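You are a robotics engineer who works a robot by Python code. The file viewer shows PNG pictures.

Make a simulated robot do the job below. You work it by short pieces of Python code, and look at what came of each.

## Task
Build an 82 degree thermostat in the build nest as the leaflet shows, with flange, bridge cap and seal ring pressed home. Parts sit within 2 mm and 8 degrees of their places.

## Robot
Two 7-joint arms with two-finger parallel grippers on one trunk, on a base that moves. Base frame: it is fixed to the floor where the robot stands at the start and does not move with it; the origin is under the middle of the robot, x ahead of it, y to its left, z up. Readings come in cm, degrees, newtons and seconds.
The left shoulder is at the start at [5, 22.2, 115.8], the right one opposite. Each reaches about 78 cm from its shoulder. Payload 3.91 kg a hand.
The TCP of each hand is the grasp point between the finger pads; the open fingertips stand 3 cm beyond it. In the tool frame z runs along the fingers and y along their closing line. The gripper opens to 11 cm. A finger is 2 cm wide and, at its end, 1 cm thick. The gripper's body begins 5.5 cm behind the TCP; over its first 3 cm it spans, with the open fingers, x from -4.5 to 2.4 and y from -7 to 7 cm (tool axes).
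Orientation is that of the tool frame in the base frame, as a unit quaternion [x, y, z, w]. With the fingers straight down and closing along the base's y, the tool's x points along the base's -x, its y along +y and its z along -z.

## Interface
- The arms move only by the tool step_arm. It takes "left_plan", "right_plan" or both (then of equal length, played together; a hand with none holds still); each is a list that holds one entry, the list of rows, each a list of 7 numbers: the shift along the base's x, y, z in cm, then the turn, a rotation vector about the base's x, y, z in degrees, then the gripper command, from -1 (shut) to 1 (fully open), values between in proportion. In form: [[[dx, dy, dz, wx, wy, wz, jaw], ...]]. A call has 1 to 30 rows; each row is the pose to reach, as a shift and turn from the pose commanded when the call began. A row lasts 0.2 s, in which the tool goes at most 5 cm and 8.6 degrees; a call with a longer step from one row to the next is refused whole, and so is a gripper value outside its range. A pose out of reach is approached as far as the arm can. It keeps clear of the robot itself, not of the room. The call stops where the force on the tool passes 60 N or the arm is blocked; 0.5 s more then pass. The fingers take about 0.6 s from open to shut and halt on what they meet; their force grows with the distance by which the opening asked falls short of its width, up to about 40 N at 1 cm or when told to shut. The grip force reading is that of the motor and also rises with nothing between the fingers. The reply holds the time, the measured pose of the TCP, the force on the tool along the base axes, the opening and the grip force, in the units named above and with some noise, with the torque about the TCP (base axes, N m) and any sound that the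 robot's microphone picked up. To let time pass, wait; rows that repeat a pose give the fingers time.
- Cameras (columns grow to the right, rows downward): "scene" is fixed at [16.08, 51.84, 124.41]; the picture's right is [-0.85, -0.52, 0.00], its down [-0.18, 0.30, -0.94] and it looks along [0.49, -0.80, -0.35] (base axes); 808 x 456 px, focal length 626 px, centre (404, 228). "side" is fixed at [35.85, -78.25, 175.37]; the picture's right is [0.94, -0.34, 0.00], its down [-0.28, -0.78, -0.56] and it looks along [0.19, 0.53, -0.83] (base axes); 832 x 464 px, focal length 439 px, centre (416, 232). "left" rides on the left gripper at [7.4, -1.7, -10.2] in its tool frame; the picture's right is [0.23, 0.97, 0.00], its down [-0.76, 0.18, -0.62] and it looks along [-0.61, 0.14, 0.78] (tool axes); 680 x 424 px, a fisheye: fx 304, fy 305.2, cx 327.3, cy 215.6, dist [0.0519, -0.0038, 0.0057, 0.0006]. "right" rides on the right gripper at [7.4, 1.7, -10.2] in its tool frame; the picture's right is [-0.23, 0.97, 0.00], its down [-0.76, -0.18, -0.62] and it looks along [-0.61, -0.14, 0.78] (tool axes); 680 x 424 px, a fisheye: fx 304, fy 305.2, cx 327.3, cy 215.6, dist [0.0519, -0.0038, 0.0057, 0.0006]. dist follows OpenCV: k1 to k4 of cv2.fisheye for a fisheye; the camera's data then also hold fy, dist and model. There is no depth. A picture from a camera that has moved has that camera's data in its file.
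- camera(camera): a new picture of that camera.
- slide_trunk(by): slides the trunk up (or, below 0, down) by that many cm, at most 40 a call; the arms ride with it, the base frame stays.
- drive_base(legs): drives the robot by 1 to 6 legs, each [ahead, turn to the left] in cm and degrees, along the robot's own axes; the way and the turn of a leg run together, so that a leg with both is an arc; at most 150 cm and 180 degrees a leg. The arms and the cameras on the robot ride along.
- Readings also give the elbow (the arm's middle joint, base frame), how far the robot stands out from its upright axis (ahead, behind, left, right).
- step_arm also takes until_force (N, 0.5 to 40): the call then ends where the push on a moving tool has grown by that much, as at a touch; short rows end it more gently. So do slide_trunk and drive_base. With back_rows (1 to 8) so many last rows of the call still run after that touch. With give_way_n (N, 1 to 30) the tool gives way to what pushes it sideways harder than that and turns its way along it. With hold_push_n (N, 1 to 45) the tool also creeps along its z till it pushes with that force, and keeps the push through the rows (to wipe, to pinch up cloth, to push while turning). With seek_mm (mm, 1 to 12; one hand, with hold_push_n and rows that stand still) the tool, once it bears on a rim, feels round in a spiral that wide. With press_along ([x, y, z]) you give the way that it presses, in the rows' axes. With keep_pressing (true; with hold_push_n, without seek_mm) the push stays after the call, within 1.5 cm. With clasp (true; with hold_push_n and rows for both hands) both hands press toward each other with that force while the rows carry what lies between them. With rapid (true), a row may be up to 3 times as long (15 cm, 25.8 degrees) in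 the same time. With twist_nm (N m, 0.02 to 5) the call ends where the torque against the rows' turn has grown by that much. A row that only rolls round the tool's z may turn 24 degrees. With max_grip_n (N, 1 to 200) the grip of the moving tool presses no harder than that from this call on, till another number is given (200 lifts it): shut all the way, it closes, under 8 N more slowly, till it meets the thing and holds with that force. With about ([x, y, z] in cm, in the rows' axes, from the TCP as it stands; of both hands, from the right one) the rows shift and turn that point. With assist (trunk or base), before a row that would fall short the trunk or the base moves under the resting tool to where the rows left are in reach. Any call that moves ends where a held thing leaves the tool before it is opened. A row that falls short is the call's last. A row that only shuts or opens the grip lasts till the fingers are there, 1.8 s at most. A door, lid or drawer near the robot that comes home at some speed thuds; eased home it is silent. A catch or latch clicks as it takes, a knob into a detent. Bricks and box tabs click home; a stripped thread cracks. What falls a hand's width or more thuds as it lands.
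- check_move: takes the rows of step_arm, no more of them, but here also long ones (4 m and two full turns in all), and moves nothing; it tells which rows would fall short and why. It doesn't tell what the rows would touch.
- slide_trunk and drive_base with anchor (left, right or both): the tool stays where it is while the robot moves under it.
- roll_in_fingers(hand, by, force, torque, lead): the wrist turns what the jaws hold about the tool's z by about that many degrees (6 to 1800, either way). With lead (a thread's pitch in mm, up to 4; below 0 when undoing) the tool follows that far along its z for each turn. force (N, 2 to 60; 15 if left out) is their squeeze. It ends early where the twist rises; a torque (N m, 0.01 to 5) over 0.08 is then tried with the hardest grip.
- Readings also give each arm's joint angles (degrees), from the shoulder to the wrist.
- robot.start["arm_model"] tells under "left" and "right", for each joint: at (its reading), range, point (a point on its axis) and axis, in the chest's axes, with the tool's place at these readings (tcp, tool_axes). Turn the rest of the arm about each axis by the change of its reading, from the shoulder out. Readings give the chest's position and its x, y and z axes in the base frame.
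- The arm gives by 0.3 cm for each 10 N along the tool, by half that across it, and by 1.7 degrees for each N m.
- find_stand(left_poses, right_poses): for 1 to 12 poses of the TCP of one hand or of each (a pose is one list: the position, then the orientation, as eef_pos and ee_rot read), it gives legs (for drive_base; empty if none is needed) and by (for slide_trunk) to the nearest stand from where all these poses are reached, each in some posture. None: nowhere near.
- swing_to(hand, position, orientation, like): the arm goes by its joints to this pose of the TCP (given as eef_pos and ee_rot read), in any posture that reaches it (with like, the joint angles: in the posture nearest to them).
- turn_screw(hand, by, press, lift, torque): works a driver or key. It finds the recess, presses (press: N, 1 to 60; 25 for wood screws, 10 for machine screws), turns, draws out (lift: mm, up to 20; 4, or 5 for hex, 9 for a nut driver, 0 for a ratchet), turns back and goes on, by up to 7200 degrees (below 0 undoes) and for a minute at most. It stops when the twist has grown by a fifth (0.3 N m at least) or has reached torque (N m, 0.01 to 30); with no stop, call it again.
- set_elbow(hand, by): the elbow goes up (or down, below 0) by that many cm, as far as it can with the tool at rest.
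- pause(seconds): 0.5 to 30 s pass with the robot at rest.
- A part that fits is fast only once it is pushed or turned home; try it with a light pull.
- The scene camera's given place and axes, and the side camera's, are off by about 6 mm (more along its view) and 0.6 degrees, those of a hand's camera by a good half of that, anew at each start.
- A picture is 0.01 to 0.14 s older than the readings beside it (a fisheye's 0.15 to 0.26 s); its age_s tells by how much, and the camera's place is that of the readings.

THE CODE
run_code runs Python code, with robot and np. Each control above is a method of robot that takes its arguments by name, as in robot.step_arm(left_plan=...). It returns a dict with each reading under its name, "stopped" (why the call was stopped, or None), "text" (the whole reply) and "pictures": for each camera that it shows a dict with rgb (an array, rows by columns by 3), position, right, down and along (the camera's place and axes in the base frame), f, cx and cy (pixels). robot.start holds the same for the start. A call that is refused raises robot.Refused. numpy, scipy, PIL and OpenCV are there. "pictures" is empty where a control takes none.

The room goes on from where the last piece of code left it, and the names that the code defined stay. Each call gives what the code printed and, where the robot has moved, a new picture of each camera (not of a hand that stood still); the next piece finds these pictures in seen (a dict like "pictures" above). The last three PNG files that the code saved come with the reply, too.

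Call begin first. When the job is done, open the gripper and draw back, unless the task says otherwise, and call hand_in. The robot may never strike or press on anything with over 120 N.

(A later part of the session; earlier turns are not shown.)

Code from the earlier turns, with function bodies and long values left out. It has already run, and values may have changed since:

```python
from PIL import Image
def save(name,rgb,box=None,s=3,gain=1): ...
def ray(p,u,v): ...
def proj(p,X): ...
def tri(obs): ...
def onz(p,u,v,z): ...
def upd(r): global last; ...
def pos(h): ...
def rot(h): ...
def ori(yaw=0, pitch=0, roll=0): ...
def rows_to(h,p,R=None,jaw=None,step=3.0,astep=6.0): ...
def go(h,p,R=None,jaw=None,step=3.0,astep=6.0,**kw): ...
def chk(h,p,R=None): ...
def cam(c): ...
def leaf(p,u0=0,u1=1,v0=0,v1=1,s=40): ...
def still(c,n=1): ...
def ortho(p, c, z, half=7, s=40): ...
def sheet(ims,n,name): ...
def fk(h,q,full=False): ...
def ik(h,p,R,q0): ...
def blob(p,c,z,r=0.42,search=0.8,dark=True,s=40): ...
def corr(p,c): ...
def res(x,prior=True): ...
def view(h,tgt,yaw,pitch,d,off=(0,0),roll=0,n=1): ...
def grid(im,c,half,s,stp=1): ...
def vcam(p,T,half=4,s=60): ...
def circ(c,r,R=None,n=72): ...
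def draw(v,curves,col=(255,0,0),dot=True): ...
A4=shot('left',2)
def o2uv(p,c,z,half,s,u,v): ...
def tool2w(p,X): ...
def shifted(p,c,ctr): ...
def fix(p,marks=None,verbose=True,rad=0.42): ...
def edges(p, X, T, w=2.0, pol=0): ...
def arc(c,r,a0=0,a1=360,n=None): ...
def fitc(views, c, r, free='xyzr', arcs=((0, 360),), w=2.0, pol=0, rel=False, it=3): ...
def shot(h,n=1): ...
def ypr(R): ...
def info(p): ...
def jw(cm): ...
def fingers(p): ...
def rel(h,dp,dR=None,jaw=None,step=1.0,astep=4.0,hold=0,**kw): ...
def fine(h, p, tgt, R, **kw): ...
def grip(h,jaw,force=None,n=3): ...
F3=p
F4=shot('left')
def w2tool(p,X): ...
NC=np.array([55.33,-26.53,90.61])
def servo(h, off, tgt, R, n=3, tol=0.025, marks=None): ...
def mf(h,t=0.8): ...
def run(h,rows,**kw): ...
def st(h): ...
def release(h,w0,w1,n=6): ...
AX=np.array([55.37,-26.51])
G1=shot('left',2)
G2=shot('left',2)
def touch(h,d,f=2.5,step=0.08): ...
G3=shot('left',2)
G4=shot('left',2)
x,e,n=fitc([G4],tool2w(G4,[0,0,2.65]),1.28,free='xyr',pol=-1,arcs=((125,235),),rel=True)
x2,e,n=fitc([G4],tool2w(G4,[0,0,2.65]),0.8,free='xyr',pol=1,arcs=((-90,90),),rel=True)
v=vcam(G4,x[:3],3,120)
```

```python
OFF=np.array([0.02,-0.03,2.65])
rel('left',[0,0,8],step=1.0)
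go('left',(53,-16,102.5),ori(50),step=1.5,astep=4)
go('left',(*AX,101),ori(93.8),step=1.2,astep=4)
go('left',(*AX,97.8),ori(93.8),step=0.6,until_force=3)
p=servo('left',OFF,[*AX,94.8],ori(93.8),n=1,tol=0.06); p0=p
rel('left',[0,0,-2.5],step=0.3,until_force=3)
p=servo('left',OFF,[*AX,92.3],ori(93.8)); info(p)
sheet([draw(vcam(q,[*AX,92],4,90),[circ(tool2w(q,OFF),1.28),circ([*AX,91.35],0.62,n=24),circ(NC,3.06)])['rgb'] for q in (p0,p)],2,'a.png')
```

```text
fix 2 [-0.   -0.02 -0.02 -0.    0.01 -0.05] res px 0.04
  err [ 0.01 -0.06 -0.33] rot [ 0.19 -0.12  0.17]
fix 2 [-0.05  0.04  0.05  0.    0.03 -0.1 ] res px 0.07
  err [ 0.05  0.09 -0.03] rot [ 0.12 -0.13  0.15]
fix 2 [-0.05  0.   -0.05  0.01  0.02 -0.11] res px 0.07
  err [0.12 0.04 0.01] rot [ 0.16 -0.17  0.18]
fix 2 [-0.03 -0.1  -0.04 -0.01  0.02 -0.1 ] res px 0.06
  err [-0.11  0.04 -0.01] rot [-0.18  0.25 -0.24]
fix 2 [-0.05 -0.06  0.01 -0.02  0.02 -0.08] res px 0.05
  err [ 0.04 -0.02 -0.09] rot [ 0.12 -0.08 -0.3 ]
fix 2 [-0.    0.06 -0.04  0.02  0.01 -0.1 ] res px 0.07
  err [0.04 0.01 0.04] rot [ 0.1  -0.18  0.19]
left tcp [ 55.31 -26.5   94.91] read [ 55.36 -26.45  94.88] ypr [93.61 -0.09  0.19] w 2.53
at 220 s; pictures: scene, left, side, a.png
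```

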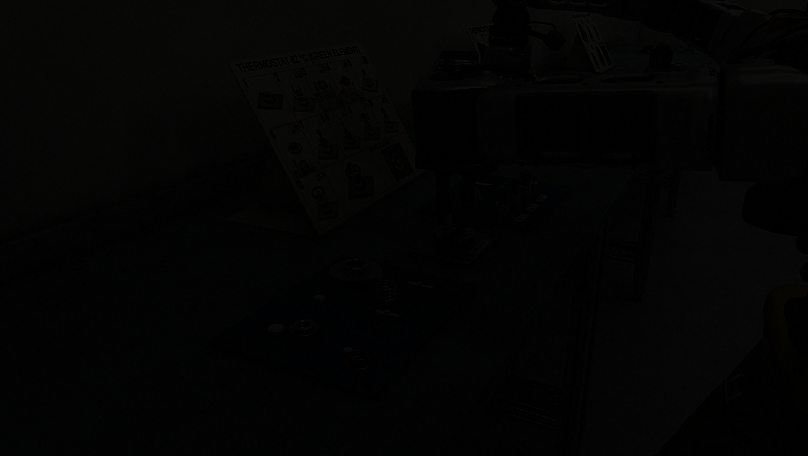

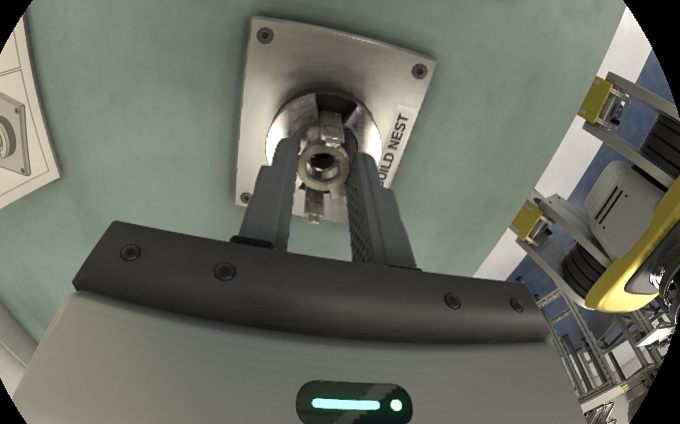

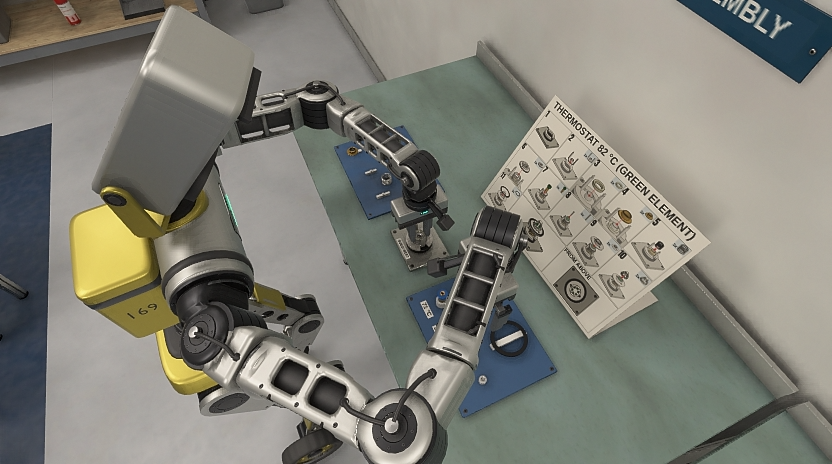

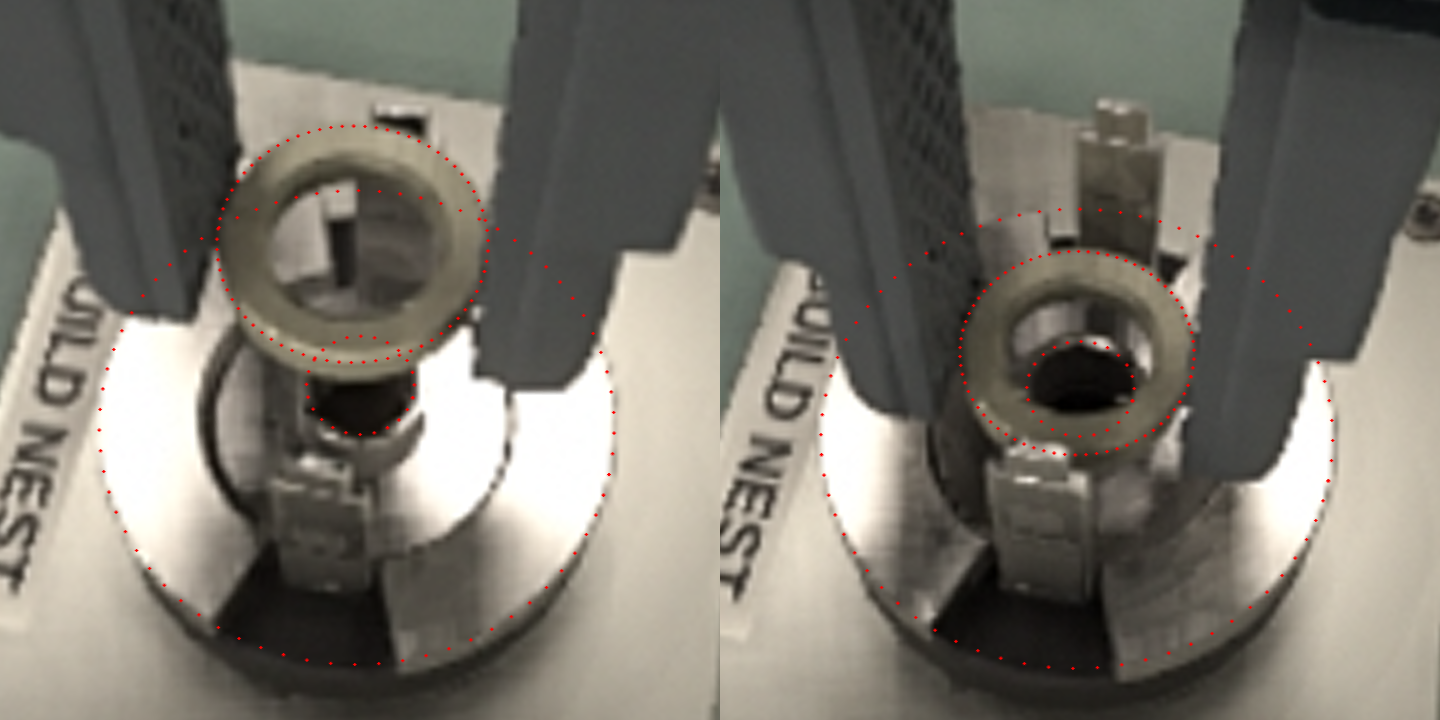

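```python
rel('left',[0.03,0.0,-1.6],step=0.08,until_force=2.5); print(mf('left'))
p=fix(shot('left',2)); info(p); print(tool2w(p,OFF))
sheet([draw(vcam(q,[*AX,91],4,90),[circ(tool2w(q,OFF),1.28),circ([*AX,91.35],0.62,n=24),circ(NC,3.06)])['rgb'] for q in (p,)],1,'a.png')
```

```text
> stopped in row 18 (left hand): the force on the tool changed by as much as was asked; the commanded pose now lies on the row's line, as far along as the tool got
[0.02 0.25 0.22]
fix 2 [-0.02  0.02  0.01  0.    0.02 -0.12] res px 0.07
left tcp [ 55.39 -26.51  93.81] read [ 55.52 -26.6   93.79] ypr [93.6  -0.13  0.21] w 2.52
[ 55.41 -26.53  91.16]
at 225 s; pictures: scene, left, side, a.png
```

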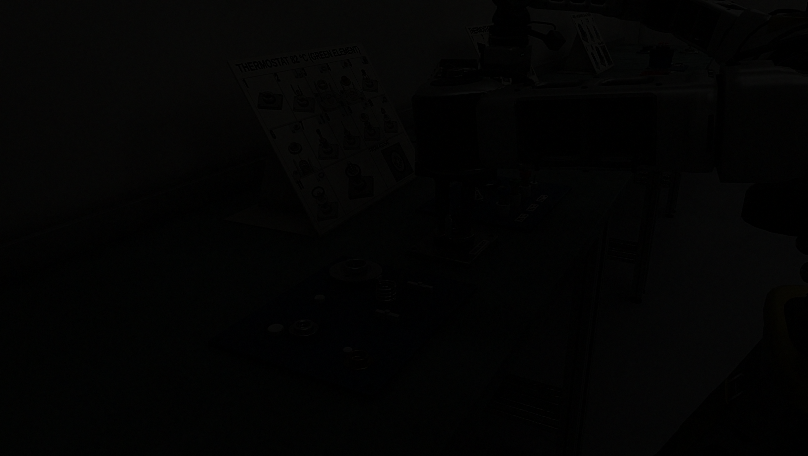

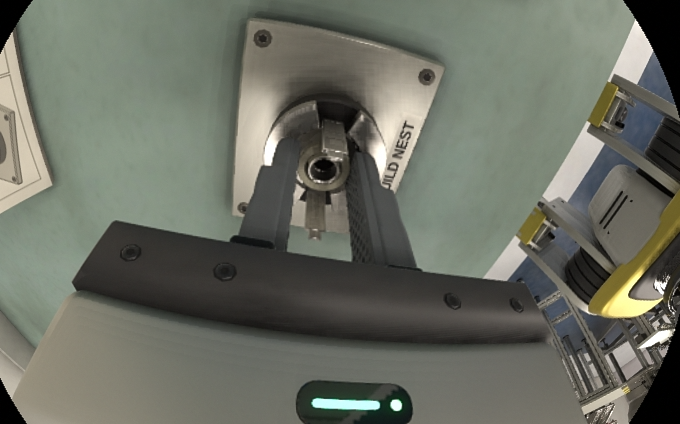

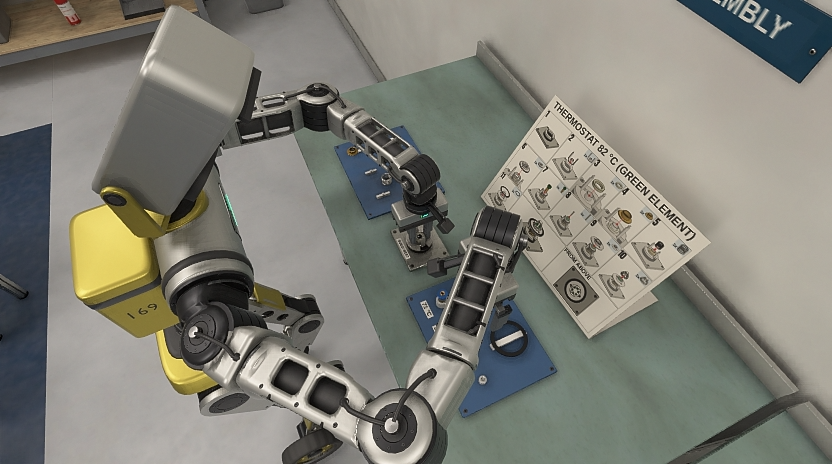

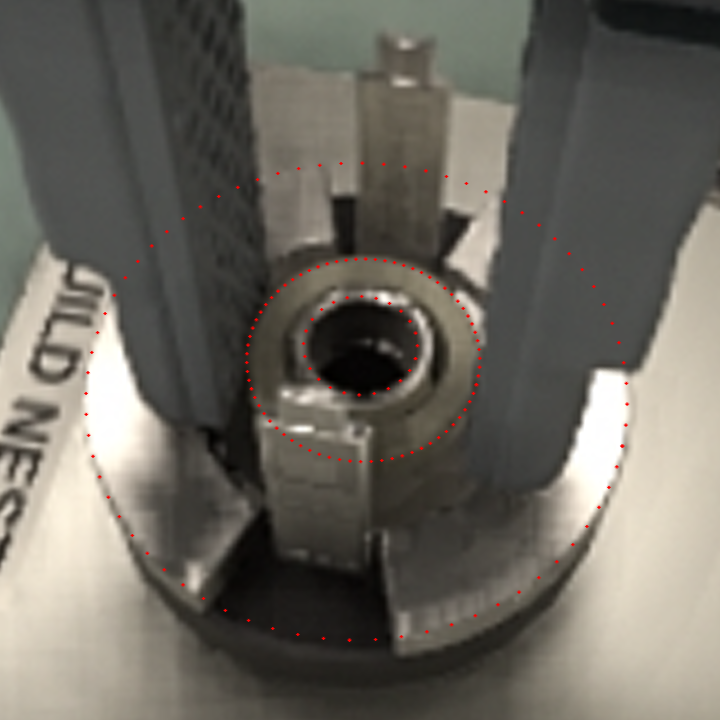

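```python
rel('left',[0,0,0.05],hold=1)
release('left',2.45,3.6)
rel('left',[0,0,5],step=0.6)
N1=fix(shot('left',2))
go('left',(*AX,100),ori(30),step=1,astep=4,jaw=jw(6)); N2=fix(shot('left',2))
x,e,n=fitc([N1,N2],[*AX,90.7],1.28,arcs=((110,250),),rel=True); print(x,e,n)
xb,e,n=fitc([N1,N2],[*AX,91.35],0.62,free='xyr',pol=1); print(xb,e,n)
sheet([draw(vcam(p,[*AX,91.2],3.5,100),[circ(x[:3],x[3],n=24)])['rgb'] for p in (N1,N2)],2,'a.png')
```

```text
left pos [ 55.51 -26.6   93.79] ypr [93.73 -0.24  0.09] F [0.8, 0.6, 0.1] M [0.0, 0.04, 0.0] w 3.59 g 0.0
fix 2 [ 0.   -0.11  0.05 -0.05  0.01 -0.05] res px 0.06
fix 4 [ 0.06  0.01  0.03  0.03 -0.06 -0.04] res px 0.11
[ 55.37 -26.49  90.87   1.27] 0.13 45
[ 55.37 -26.52  91.35   0.61] 0.25 120
at 235 s; pictures: scene, left, side, a.png
```

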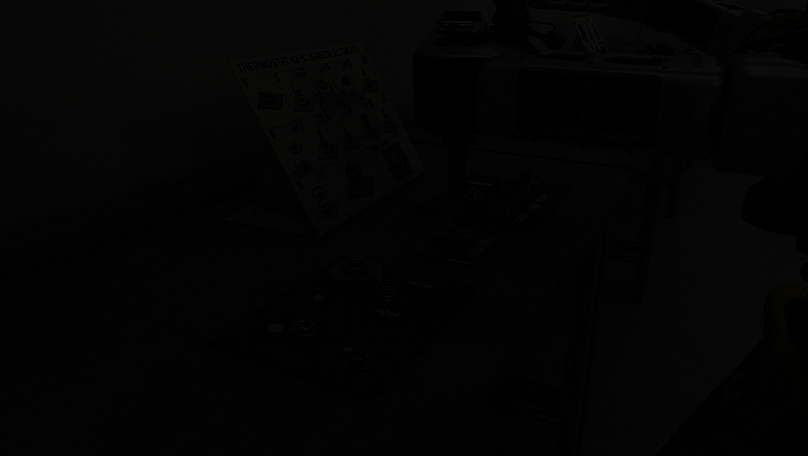

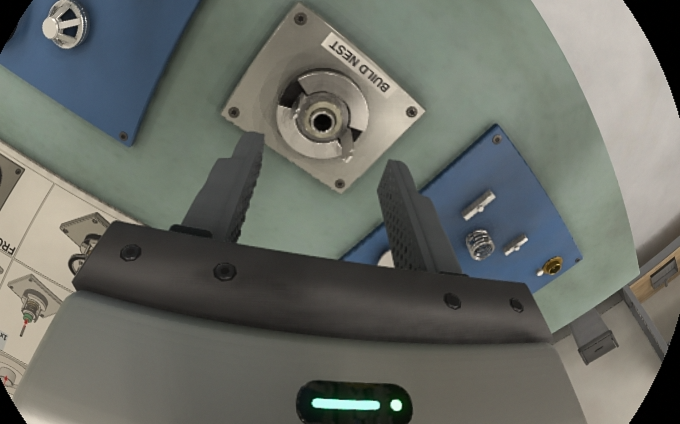

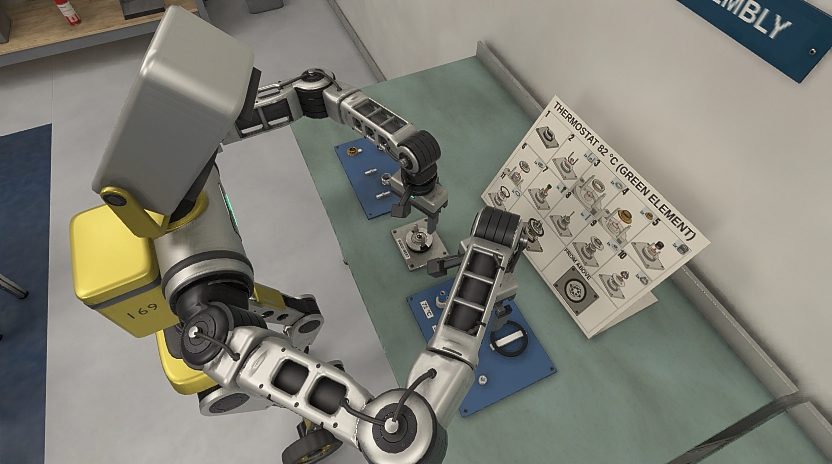

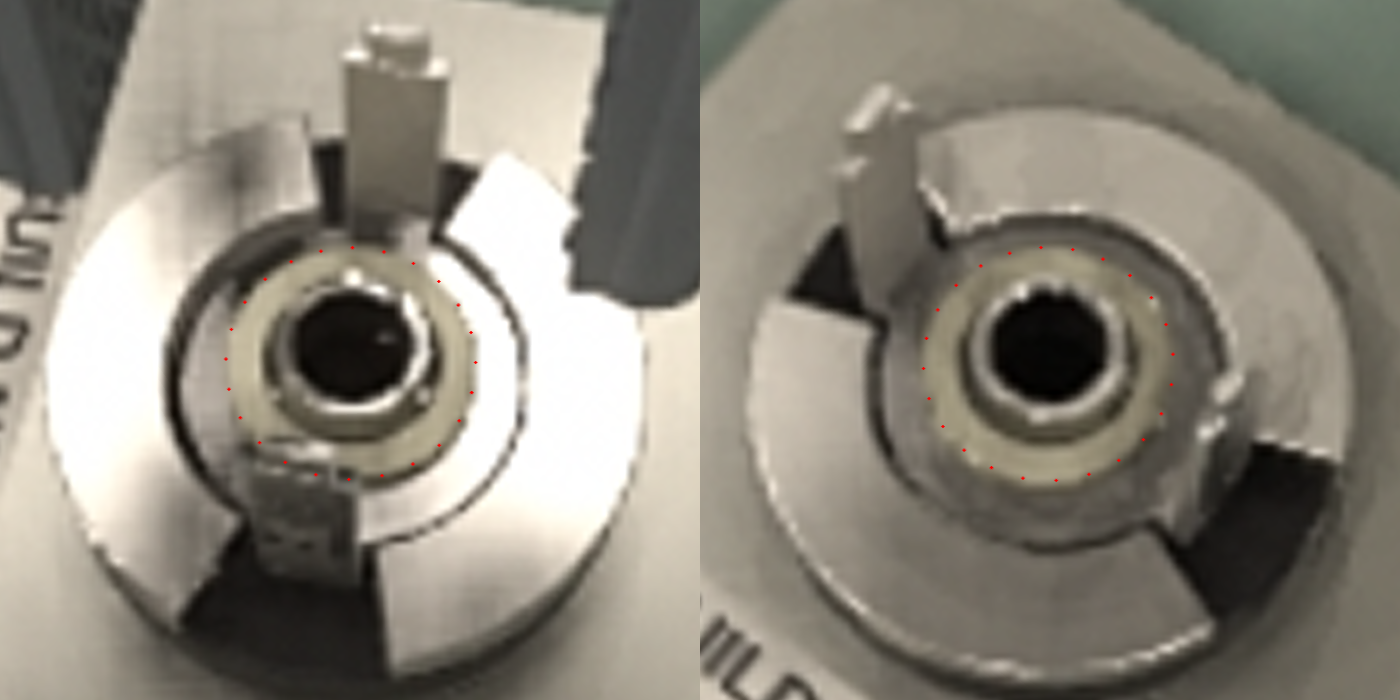

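```python
AX=np.array([55.37,-26.52])
go('left',(53,-12,102),ori(10),step=1.5,astep=4,jaw=jw(3.0))
go('left',(48.74,7.52,100),ori(-5),step=1.5,astep=4)
G1=shot('left',2); info(G1)
fine('left',G1,[48.74,7.52,93.8],ori(-5),step=0.6,until_force=4)
G2=shot('left',2); info(G2)
x,e,n=fitc([G1,G2,F3,F4,A4],[48.74,7.52,88.9],1.52,pol=-1,arcs=((-110,110),),rel=True); print('disc',x,e,n)
x2,e,n=fitc([G1,G2,F3,F4,A4],[48.74,7.52,89.55],0.8,pol=1); print('collar in',x2,e,n)
x3,e,n=fitc([G2],x2[:3],x2[3],free='xy',pol=1); print(x3,w2tool(G2,x3[:3]))
v=vcam(G2,(48.74,7.52,89.5),3.5,110); draw(v,fingers(G2),dot=False); Image.fromarray(draw(v,[circ(x[:3],x[3]),circ(x3[:3],x3[3])])['rgb']).save('a.png')
```

```text
left tcp [48.88  7.48 99.8 ] read [48.76  7.58 99.89] ypr [-4.43 -0.02  0.16] w 2.96
left tcp [48.68  7.44 93.89] read [48.77  7.44 94.02] ypr [-5.48 -0.02  0.2 ] w 2.96
disc [48.77  7.47 88.93  1.5 ] 0.48 142
collar in [48.78  7.48 89.67  0.82] 0.28 243
[48.53  7.44 89.67  0.82] [ 0.15 -0.03  4.22]
at 245 s; pictures: scene, left, side, a.png
```

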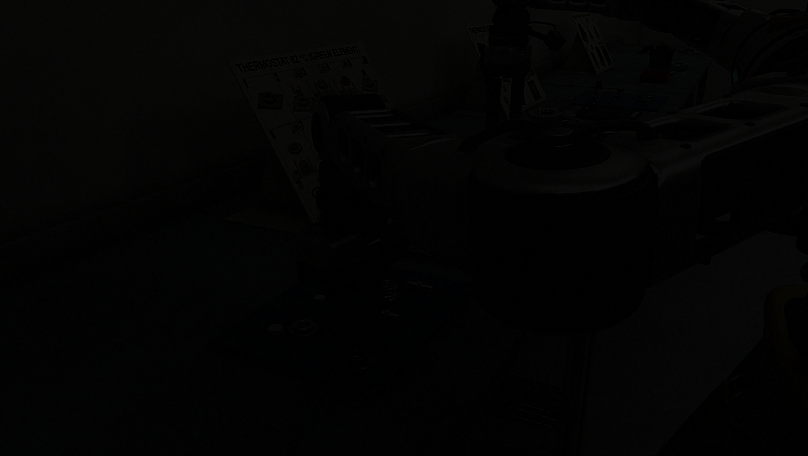

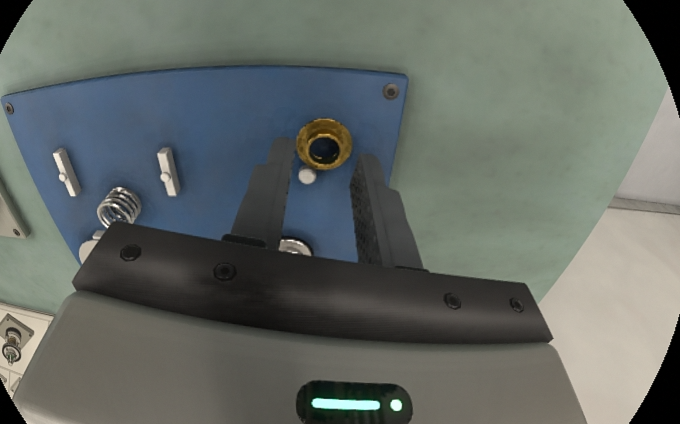

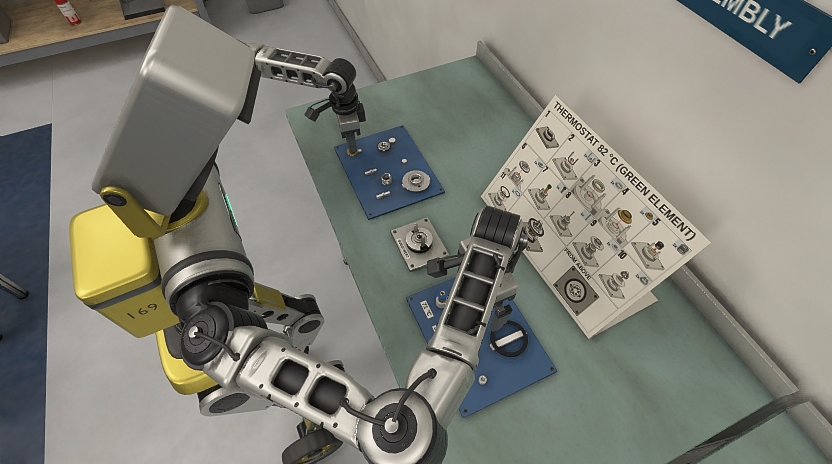

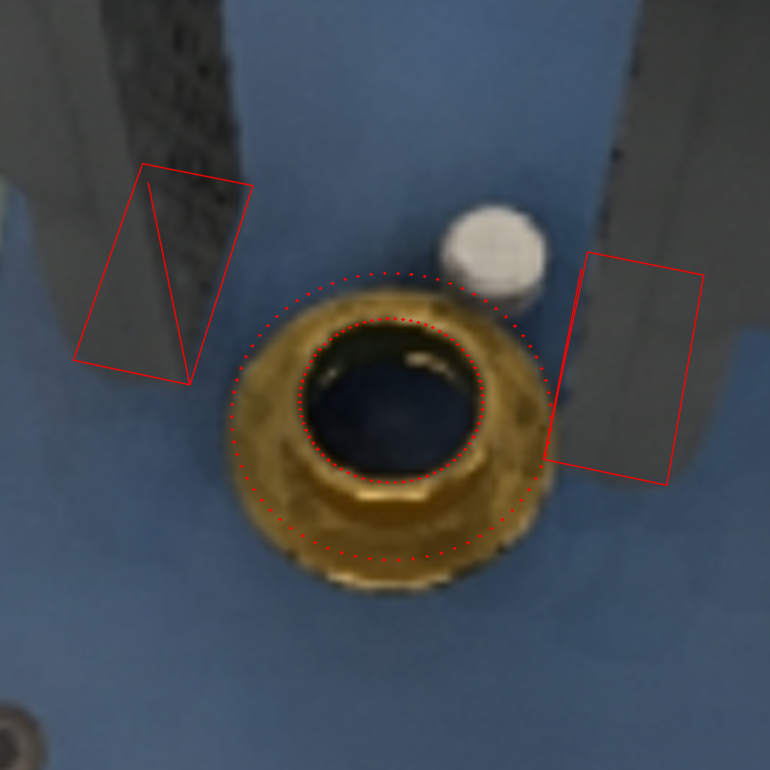

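```python
grip('left',jw(2.65))
fine('left',G2,[48.56,7.44,92.6],ori(-5),step=0.3,until_force=3)
touch('left',1.0)
rel('left',[0,0,0.08],hold=1)
G3=shot('left',2); info(G3)
grip('left',-1,12)
rel('left',[0,0,2],step=0.4); G4=shot('left',2)
x,e,n=fitc([G4],tool2w(G4,[0,0,3.1]),1.5,free='xyr',pol=-1,arcs=((130,230),(-50,50)),rel=True); print(x,e,n,w2tool(G4,x[:3]))
x2,e,n=fitc([G4],tool2w(G4,[0,0,2.35]),0.82,free='xyr',pol=1); print(x2,e,n,w2tool(G4,x2[:3]))
v=vcam(G4,x[:3],3,120); sheet([vcam(G3,tool2w(G3,[0,0,3.1]),3,120)['rgb'],draw(v,[circ(x[:3],x[3]),circ(x2[:3],x2[3])])['rgb']],2,'a.png'); st('left')
```

```text
left pos [48.77  7.45 94.02] ypr [-5.5  -0.01  0.11] F [-0.1, -1.0, 0.5] M [-0.01, 0.01, -0.03] w 2.68 g 0.1
  > stopped in row 12 (left hand): the force on the tool changed by as much as was asked; the commanded pose now lies on the row's line, as far along as the tool got
touch [48.59  7.49 92.08] [-0.1   0.17  0.07]
left tcp [48.59  7.46 92.16] read [48.48  7.5  92.2 ] ypr [-5.02 -0.51 -0.08] w 2.68
left pos [48.48  7.52 92.2 ] ypr [-5.04 -0.33 -0.36] F [0.6, -0.4, 0.1] M [0.06, 0.0, -0.04] w 1.86 g 10.5
[48.53  7.4  91.04  1.45] 0.16 21 [ 0.04 -0.01  3.1 ]
[48.57  7.41 91.79  0.84] 0.61 50 [ 0.   -0.01  2.35]
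left pos [48.6   7.6  94.24] ypr [-5.04 -0.33 -0.36] F [0.0, -0.6, 0.0] M [0.0, -0.01, -0.01] w 1.86 g 10.2
at 255 s; pictures: scene, left, side, a.png
```

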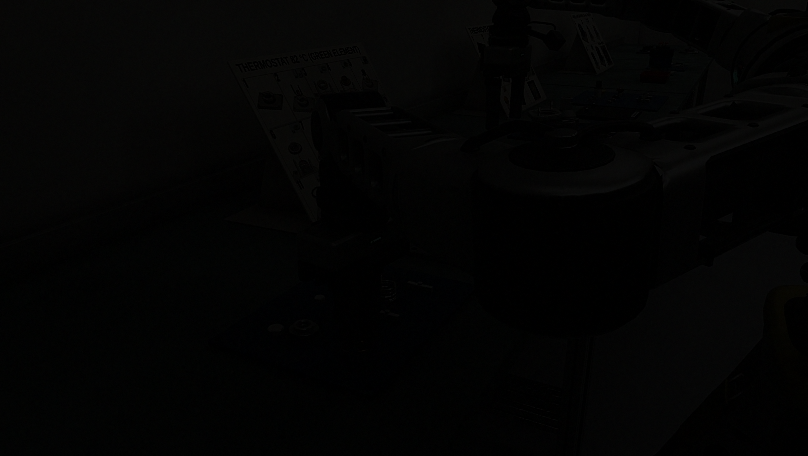

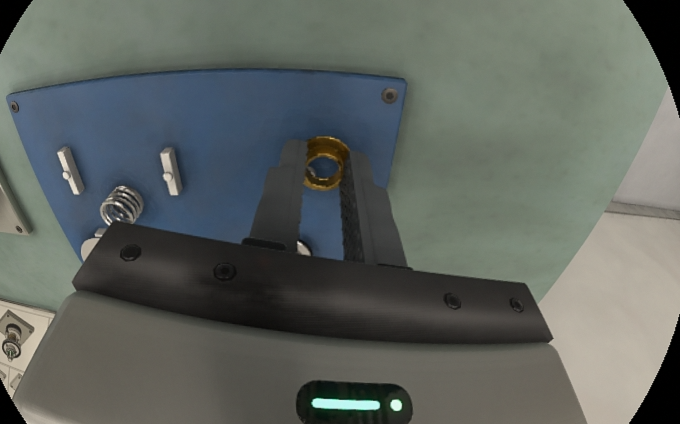

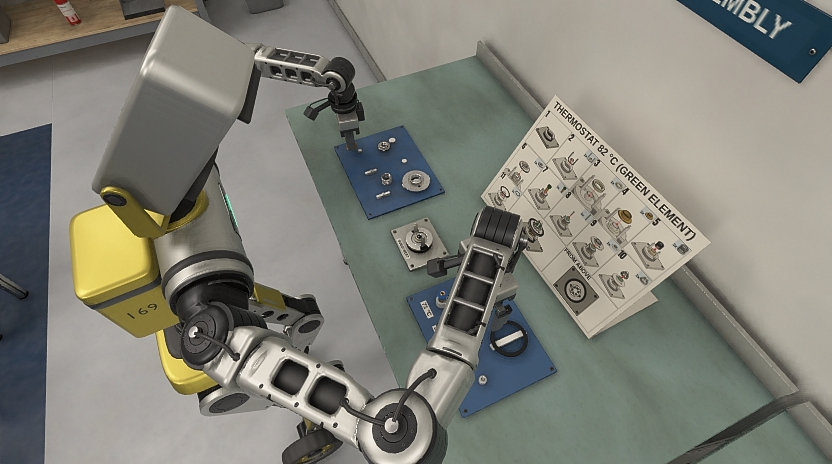

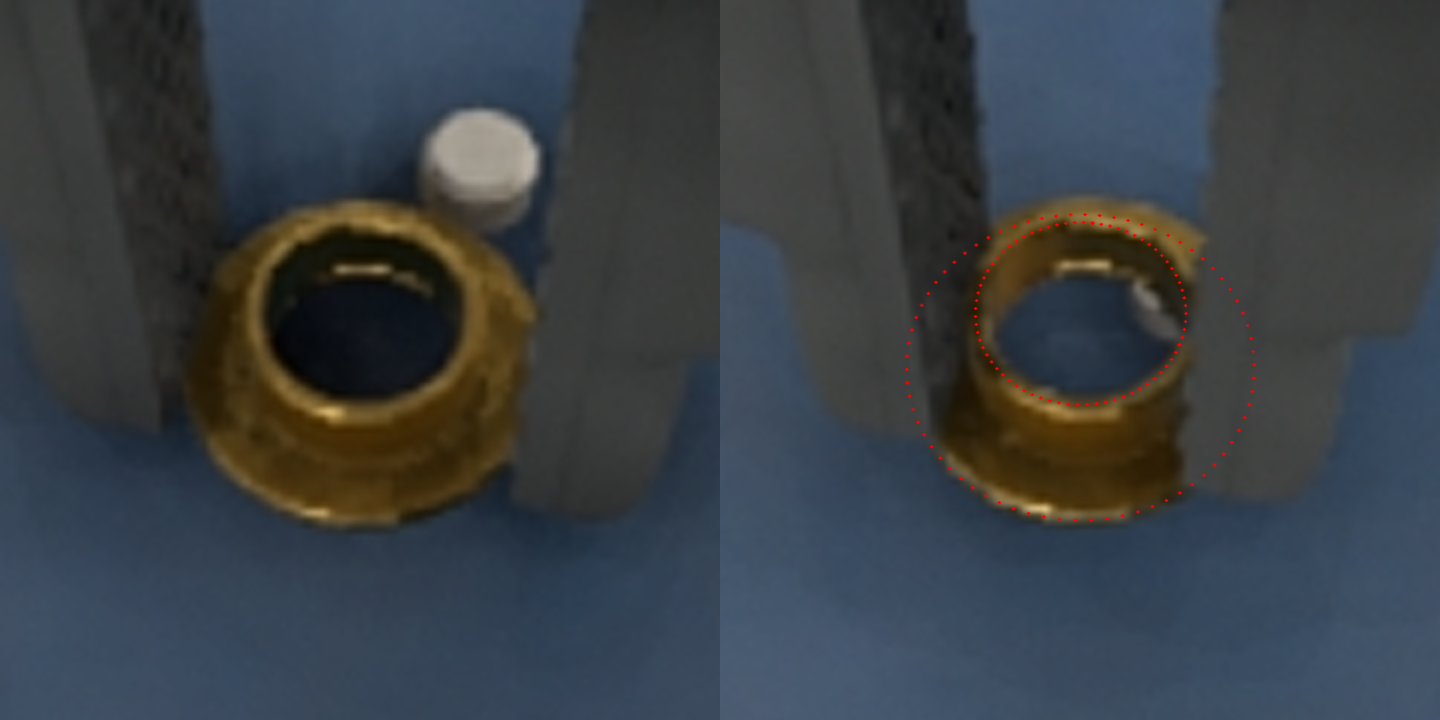

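```python
OFF=np.array([-0.01,-0.015,3.2])
rel('left',[0,0,8],step=1.0)
go('left',(53,-12,102.5),ori(40),step=1.5,astep=4)
go('left',(*AX,101),ori(93.8),step=1.2,astep=4)
go('left',(*AX,98.2),ori(93.8),step=0.6,until_force=3)
p=servo('left',OFF,[*AX,94.8],ori(93.8),n=1,tol=0.08); p0=p
rel('left',[0,0,-2.8],step=0.3,until_force=3)
p=servo('left',OFF,[*AX,92.0],ori(93.8),tol=0.05); info(p)
sheet([draw(vcam(q,[*AX,92],4,90),[circ(tool2w(q,OFF),1.5),circ([*AX,91.35],0.62,n=24),circ(NC,3.06)])['rgb'] for q in (p0,p)],2,'a.png')
```

```text
fix 3 [ 0.05 -0.03 -0.05 -0.05  0.01 -0.04] res px 0.11
  err [ 0.07  0.01 -0.08] rot [ 0.09  0.41 -0.26]
fix 3 [ 0.15  0.01  0.21  0.   -0.04 -0.02] res px 0.1
  err [-0.08  0.05 -0.08] rot [-0.06 -0.36  0.26]
fix 3 [-0.03  0.01  0.    0.04  0.    0.01] res px 0.18
  err [-0.06  0.08 -0.11] rot [ 0.03 -0.35  0.25]
fix 3 [-0.08 -0.03  0.   -0.06  0.05 -0.03] res px 0.17
  err [-0.01 -0.   -0.01] rot [-0.43  0.13 -0.28]
fix 3 [-0.04 -0.   -0.11 -0.04  0.04  0.03] res px 0.17
  err [-0.03 -0.01 -0.02] rot [ 0.29 -0.08  0.26]
fix 3 [-0.05 -0.01 -0.12 -0.04  0.04  0.04] res px 0.16
  err [-0.02  0.   -0.02] rot [ 0.29 -0.08  0.26]
left tcp [ 55.38 -26.52  95.22] read [ 55.45 -26.44  95.23] ypr [93.54 -0.28  0.1 ] w 1.86
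at 273 s; pictures: scene, left, side, a.png
```

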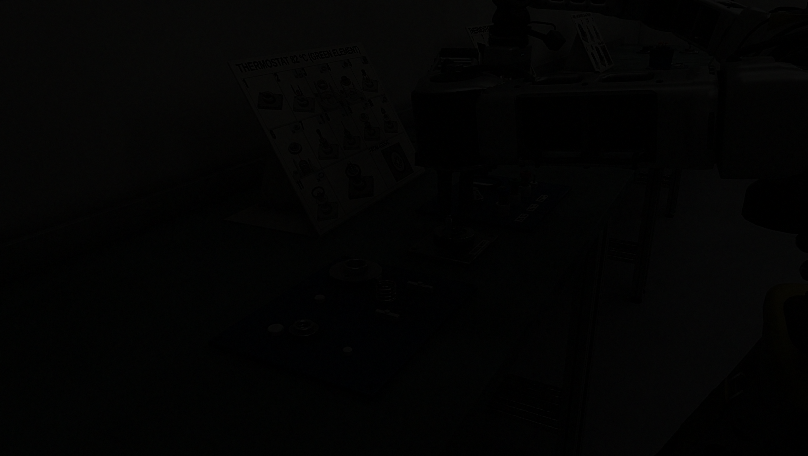

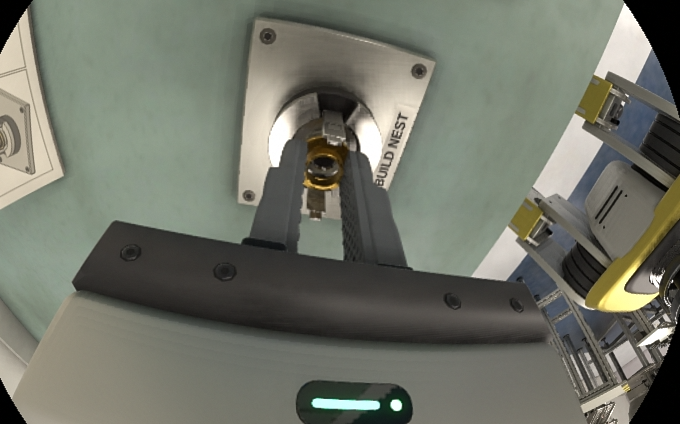

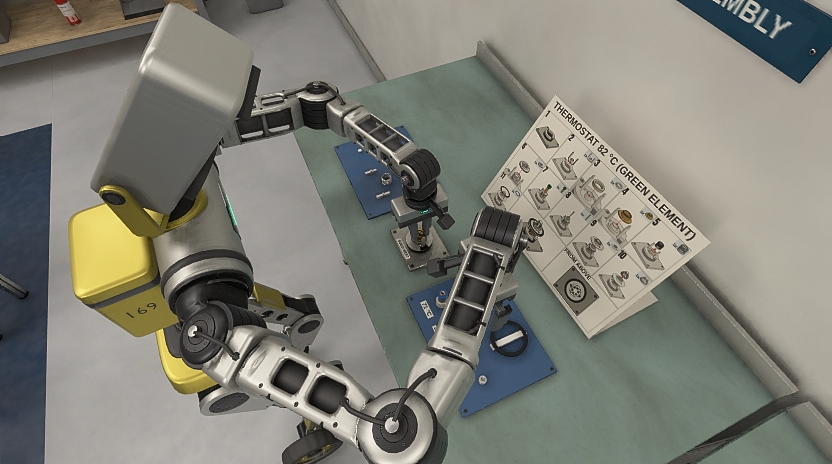

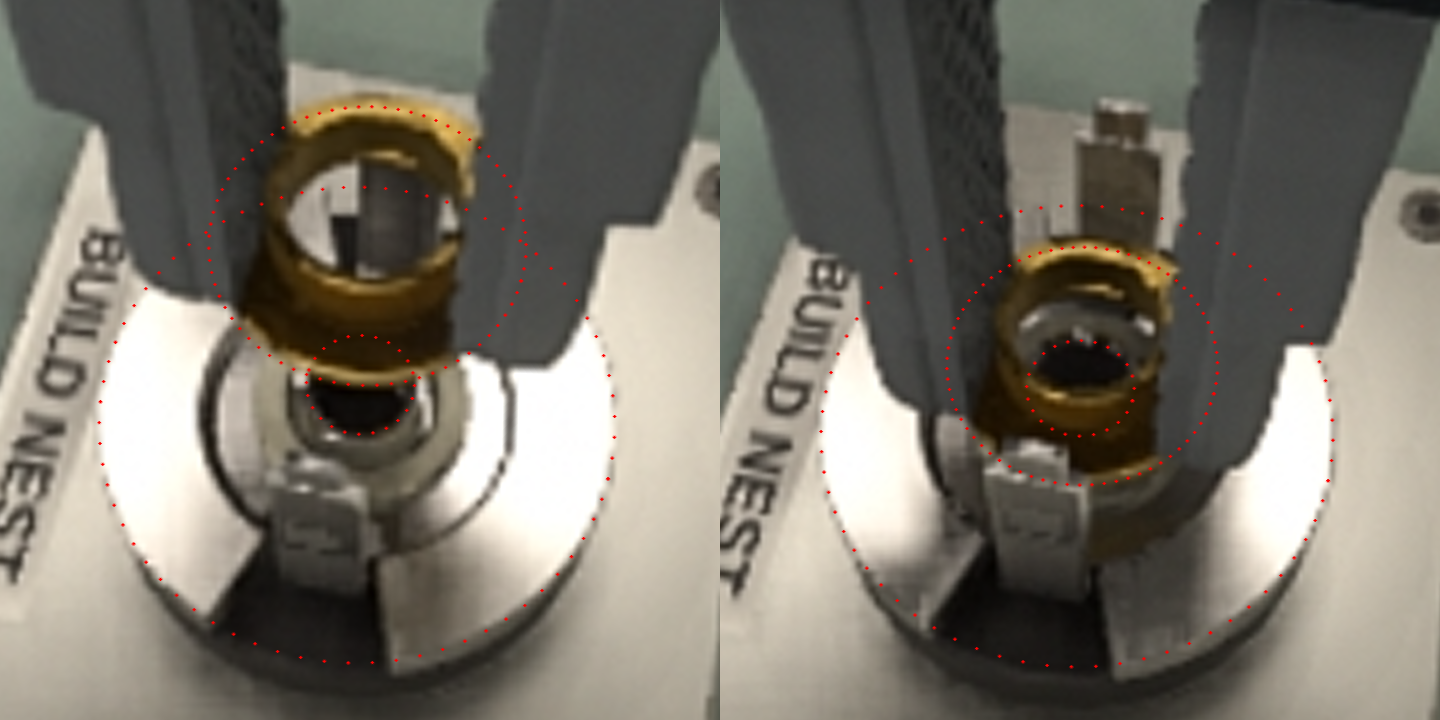

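```python
def servo(h,off,tgt,R,n=3,tol=0.035,marks=None,rtol=0.7):
    for i in range(n+1):
        p=fix(shot(h),marks); X=tool2w(p,off); e=np.array(tgt,float)-X
        dR=R*p['R'].inv(); print('  err',e,'rot',dR.as_rotvec(degrees=True))
        big=np.degrees(dR.magnitude())>rtol
        if i==n or (np.linalg.norm(e[:2])<tol and abs(e[2])<0.2 and not big): return p
        if big: rel(h,np.array(tgt,float)-R.apply(off)-p['tcp'],dR,step=0.5)
        else: rel(h,e,step=0.5)
rel('left',[-0.02,0.0,-1.6],step=0.08,until_force=2.5); print(mf('left'))
p=fix(shot('left',2)); info(p); print(tool2w(p,OFF))
sheet([draw(vcam(q,[*AX,91],4,90),[circ(tool2w(q,OFF),1.5),circ([*AX,91.35],0.62,n=24),circ(NC,3.06)])['rgb'] for q in (p,)],1,'a.png')
```

```text
> stopped in row 9 (left hand): the force on the tool changed by as much as was asked; the commanded pose now lies on the row's line, as far along as the tool got
[-0.18 -0.16 -0.24]
fix 3 [-0.    0.03 -0.06 -0.04  0.04 -0.08] res px 0.18
left tcp [ 55.3  -26.51  94.7 ] read [ 55.39 -26.52  94.64] ypr [93.61 -0.37  0.13] w 1.86
[ 55.31 -26.52  91.5 ]
at 276 s; pictures: scene, left, side, a.png
```

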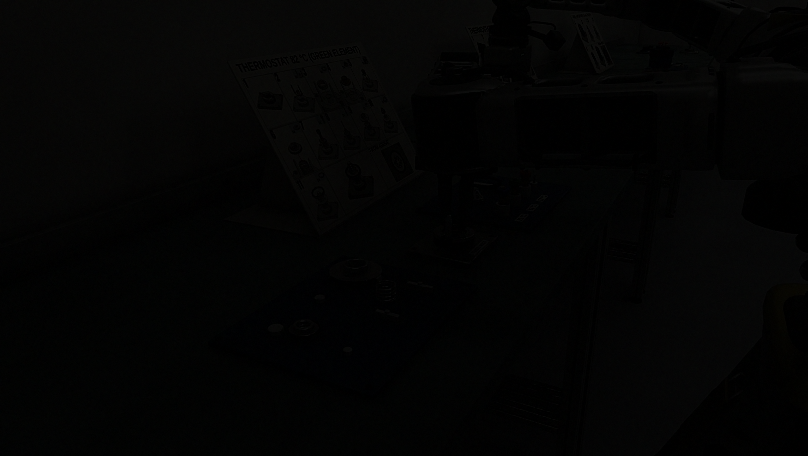

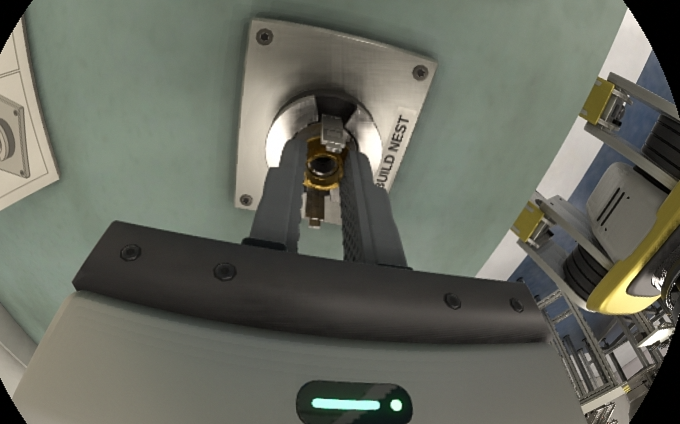

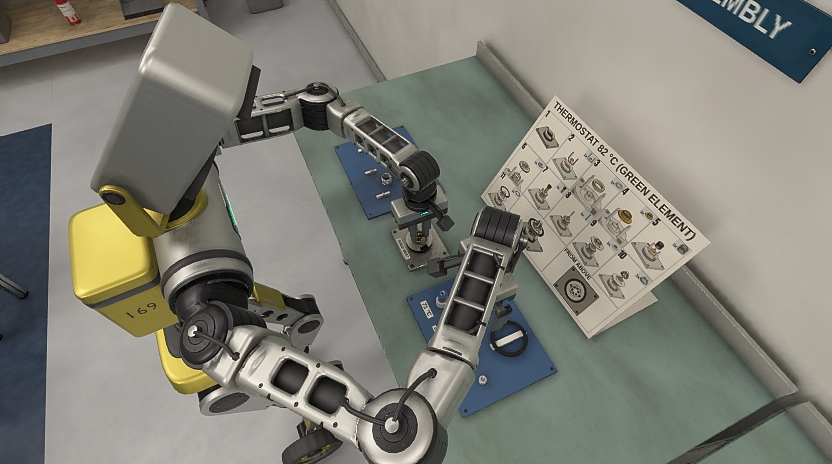

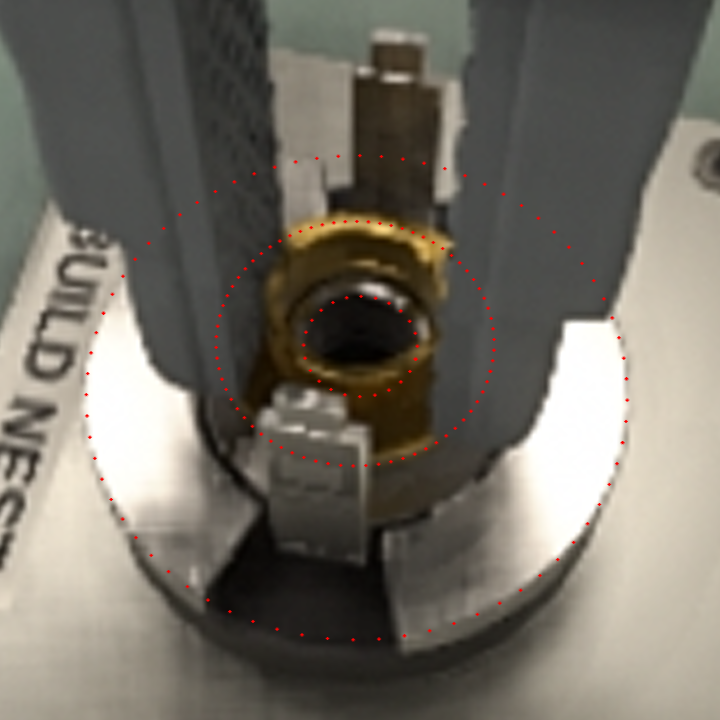

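```python
rel('left',[0.07,0.0,0.08],hold=1)
p=fix(shot('left',2)); print(tool2w(p,OFF))
rel('left',[0.0,0.0,-1.0],step=0.06,until_force=2.5); print(mf('left'))
p=fix(shot('left',2)); info(p); print(tool2w(p,OFF))
sheet([draw(vcam(q,[*AX,91],3,120),[circ(tool2w(q,OFF),1.5),circ([*AX,91.35],0.62,n=24),circ(NC,3.06)])['rgb'] for q in (p,)],1,'a.png')
```

```text
fix 3 [-0.08  0.11 -0.07 -0.02  0.05  0.01] res px 0.15
[ 55.32 -26.52  91.59]
  > stopped in row 3 (left hand): the force on the tool changed by as much as was asked; the commanded pose now lies on the row's line, as far along as the tool got
[-0.07 -0.36 -0.13]
fix 3 [-0.   -0.09 -0.05 -0.04  0.02  0.03] res px 0.18
left tcp [ 55.41 -26.58  94.74] read [ 55.49 -26.67  94.73] ypr [93.54 -0.31  0.08] w 1.86
[ 55.42 -26.58  91.54]
at 280 s; pictures: scene, side, a.png
```

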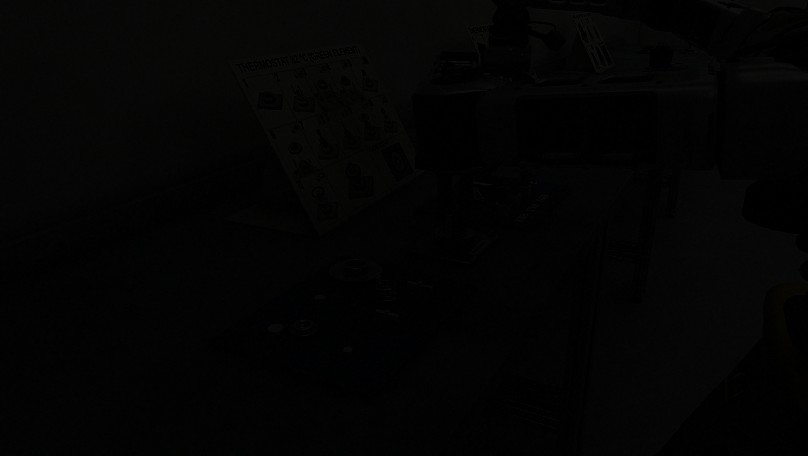

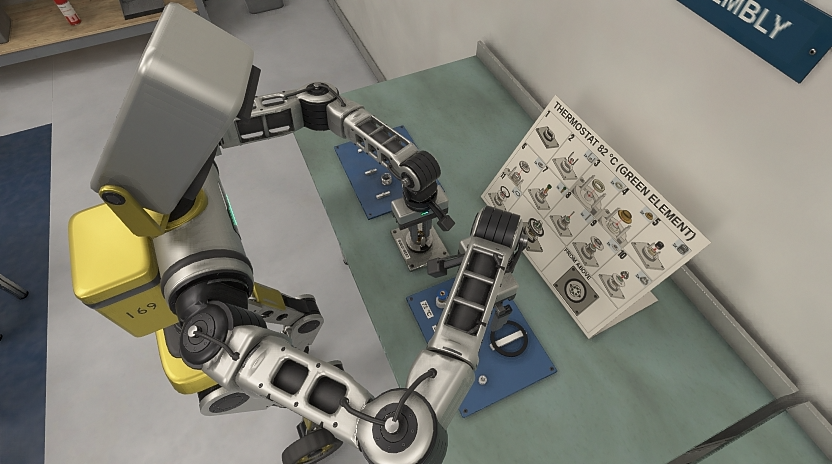

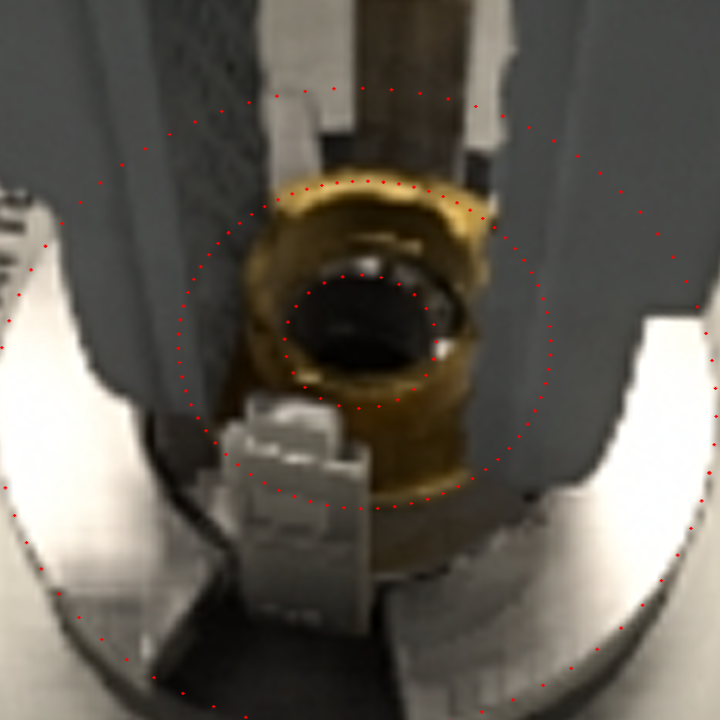

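```python
rel('left',[-0.04,0.05,0.04],hold=1)
r=run('left',[[0,0,0,0,0,0,-1]]*3,hold_push_n=5,seek_mm=2); st('left'); print(mf('left'))
p=fix(shot('left',2)); info(p); print(tool2w(p,OFF))
sheet([draw(vcam(q,[*AX,91],3,120),[circ(tool2w(q,OFF),1.5),circ([*AX,91.35],0.62,n=24),circ(NC,3.06)])['rgb'] for q in (p,)],1,'a.png')
```

```text
> the left tool went since the first touch: [-0.18, 0.02, -0.05]
  > stopped in row 3 (left hand): it sank and bears again, or is held from two sides; the commanded pose is now the measured one
left pos [ 55.23 -26.47  94.17] ypr [93.81 -0.59 -0.55] F [1.1, -0.5, 0.2] M [0.01, 0.0, 0.06] w 1.89 g 11.5
[ 0.24  0.02 -0.21]
fix 3 [ 0.05  0.03  0.09 -0.06  0.02 -0.02] res px 0.16
left tcp [ 55.15 -26.49  94.23] read [ 55.23 -26.48  94.19] ypr [93.81 -0.56 -0.51] w 1.89
[ 55.19 -26.51  91.03]
at 288 s; pictures: scene, left, side, a.png
```

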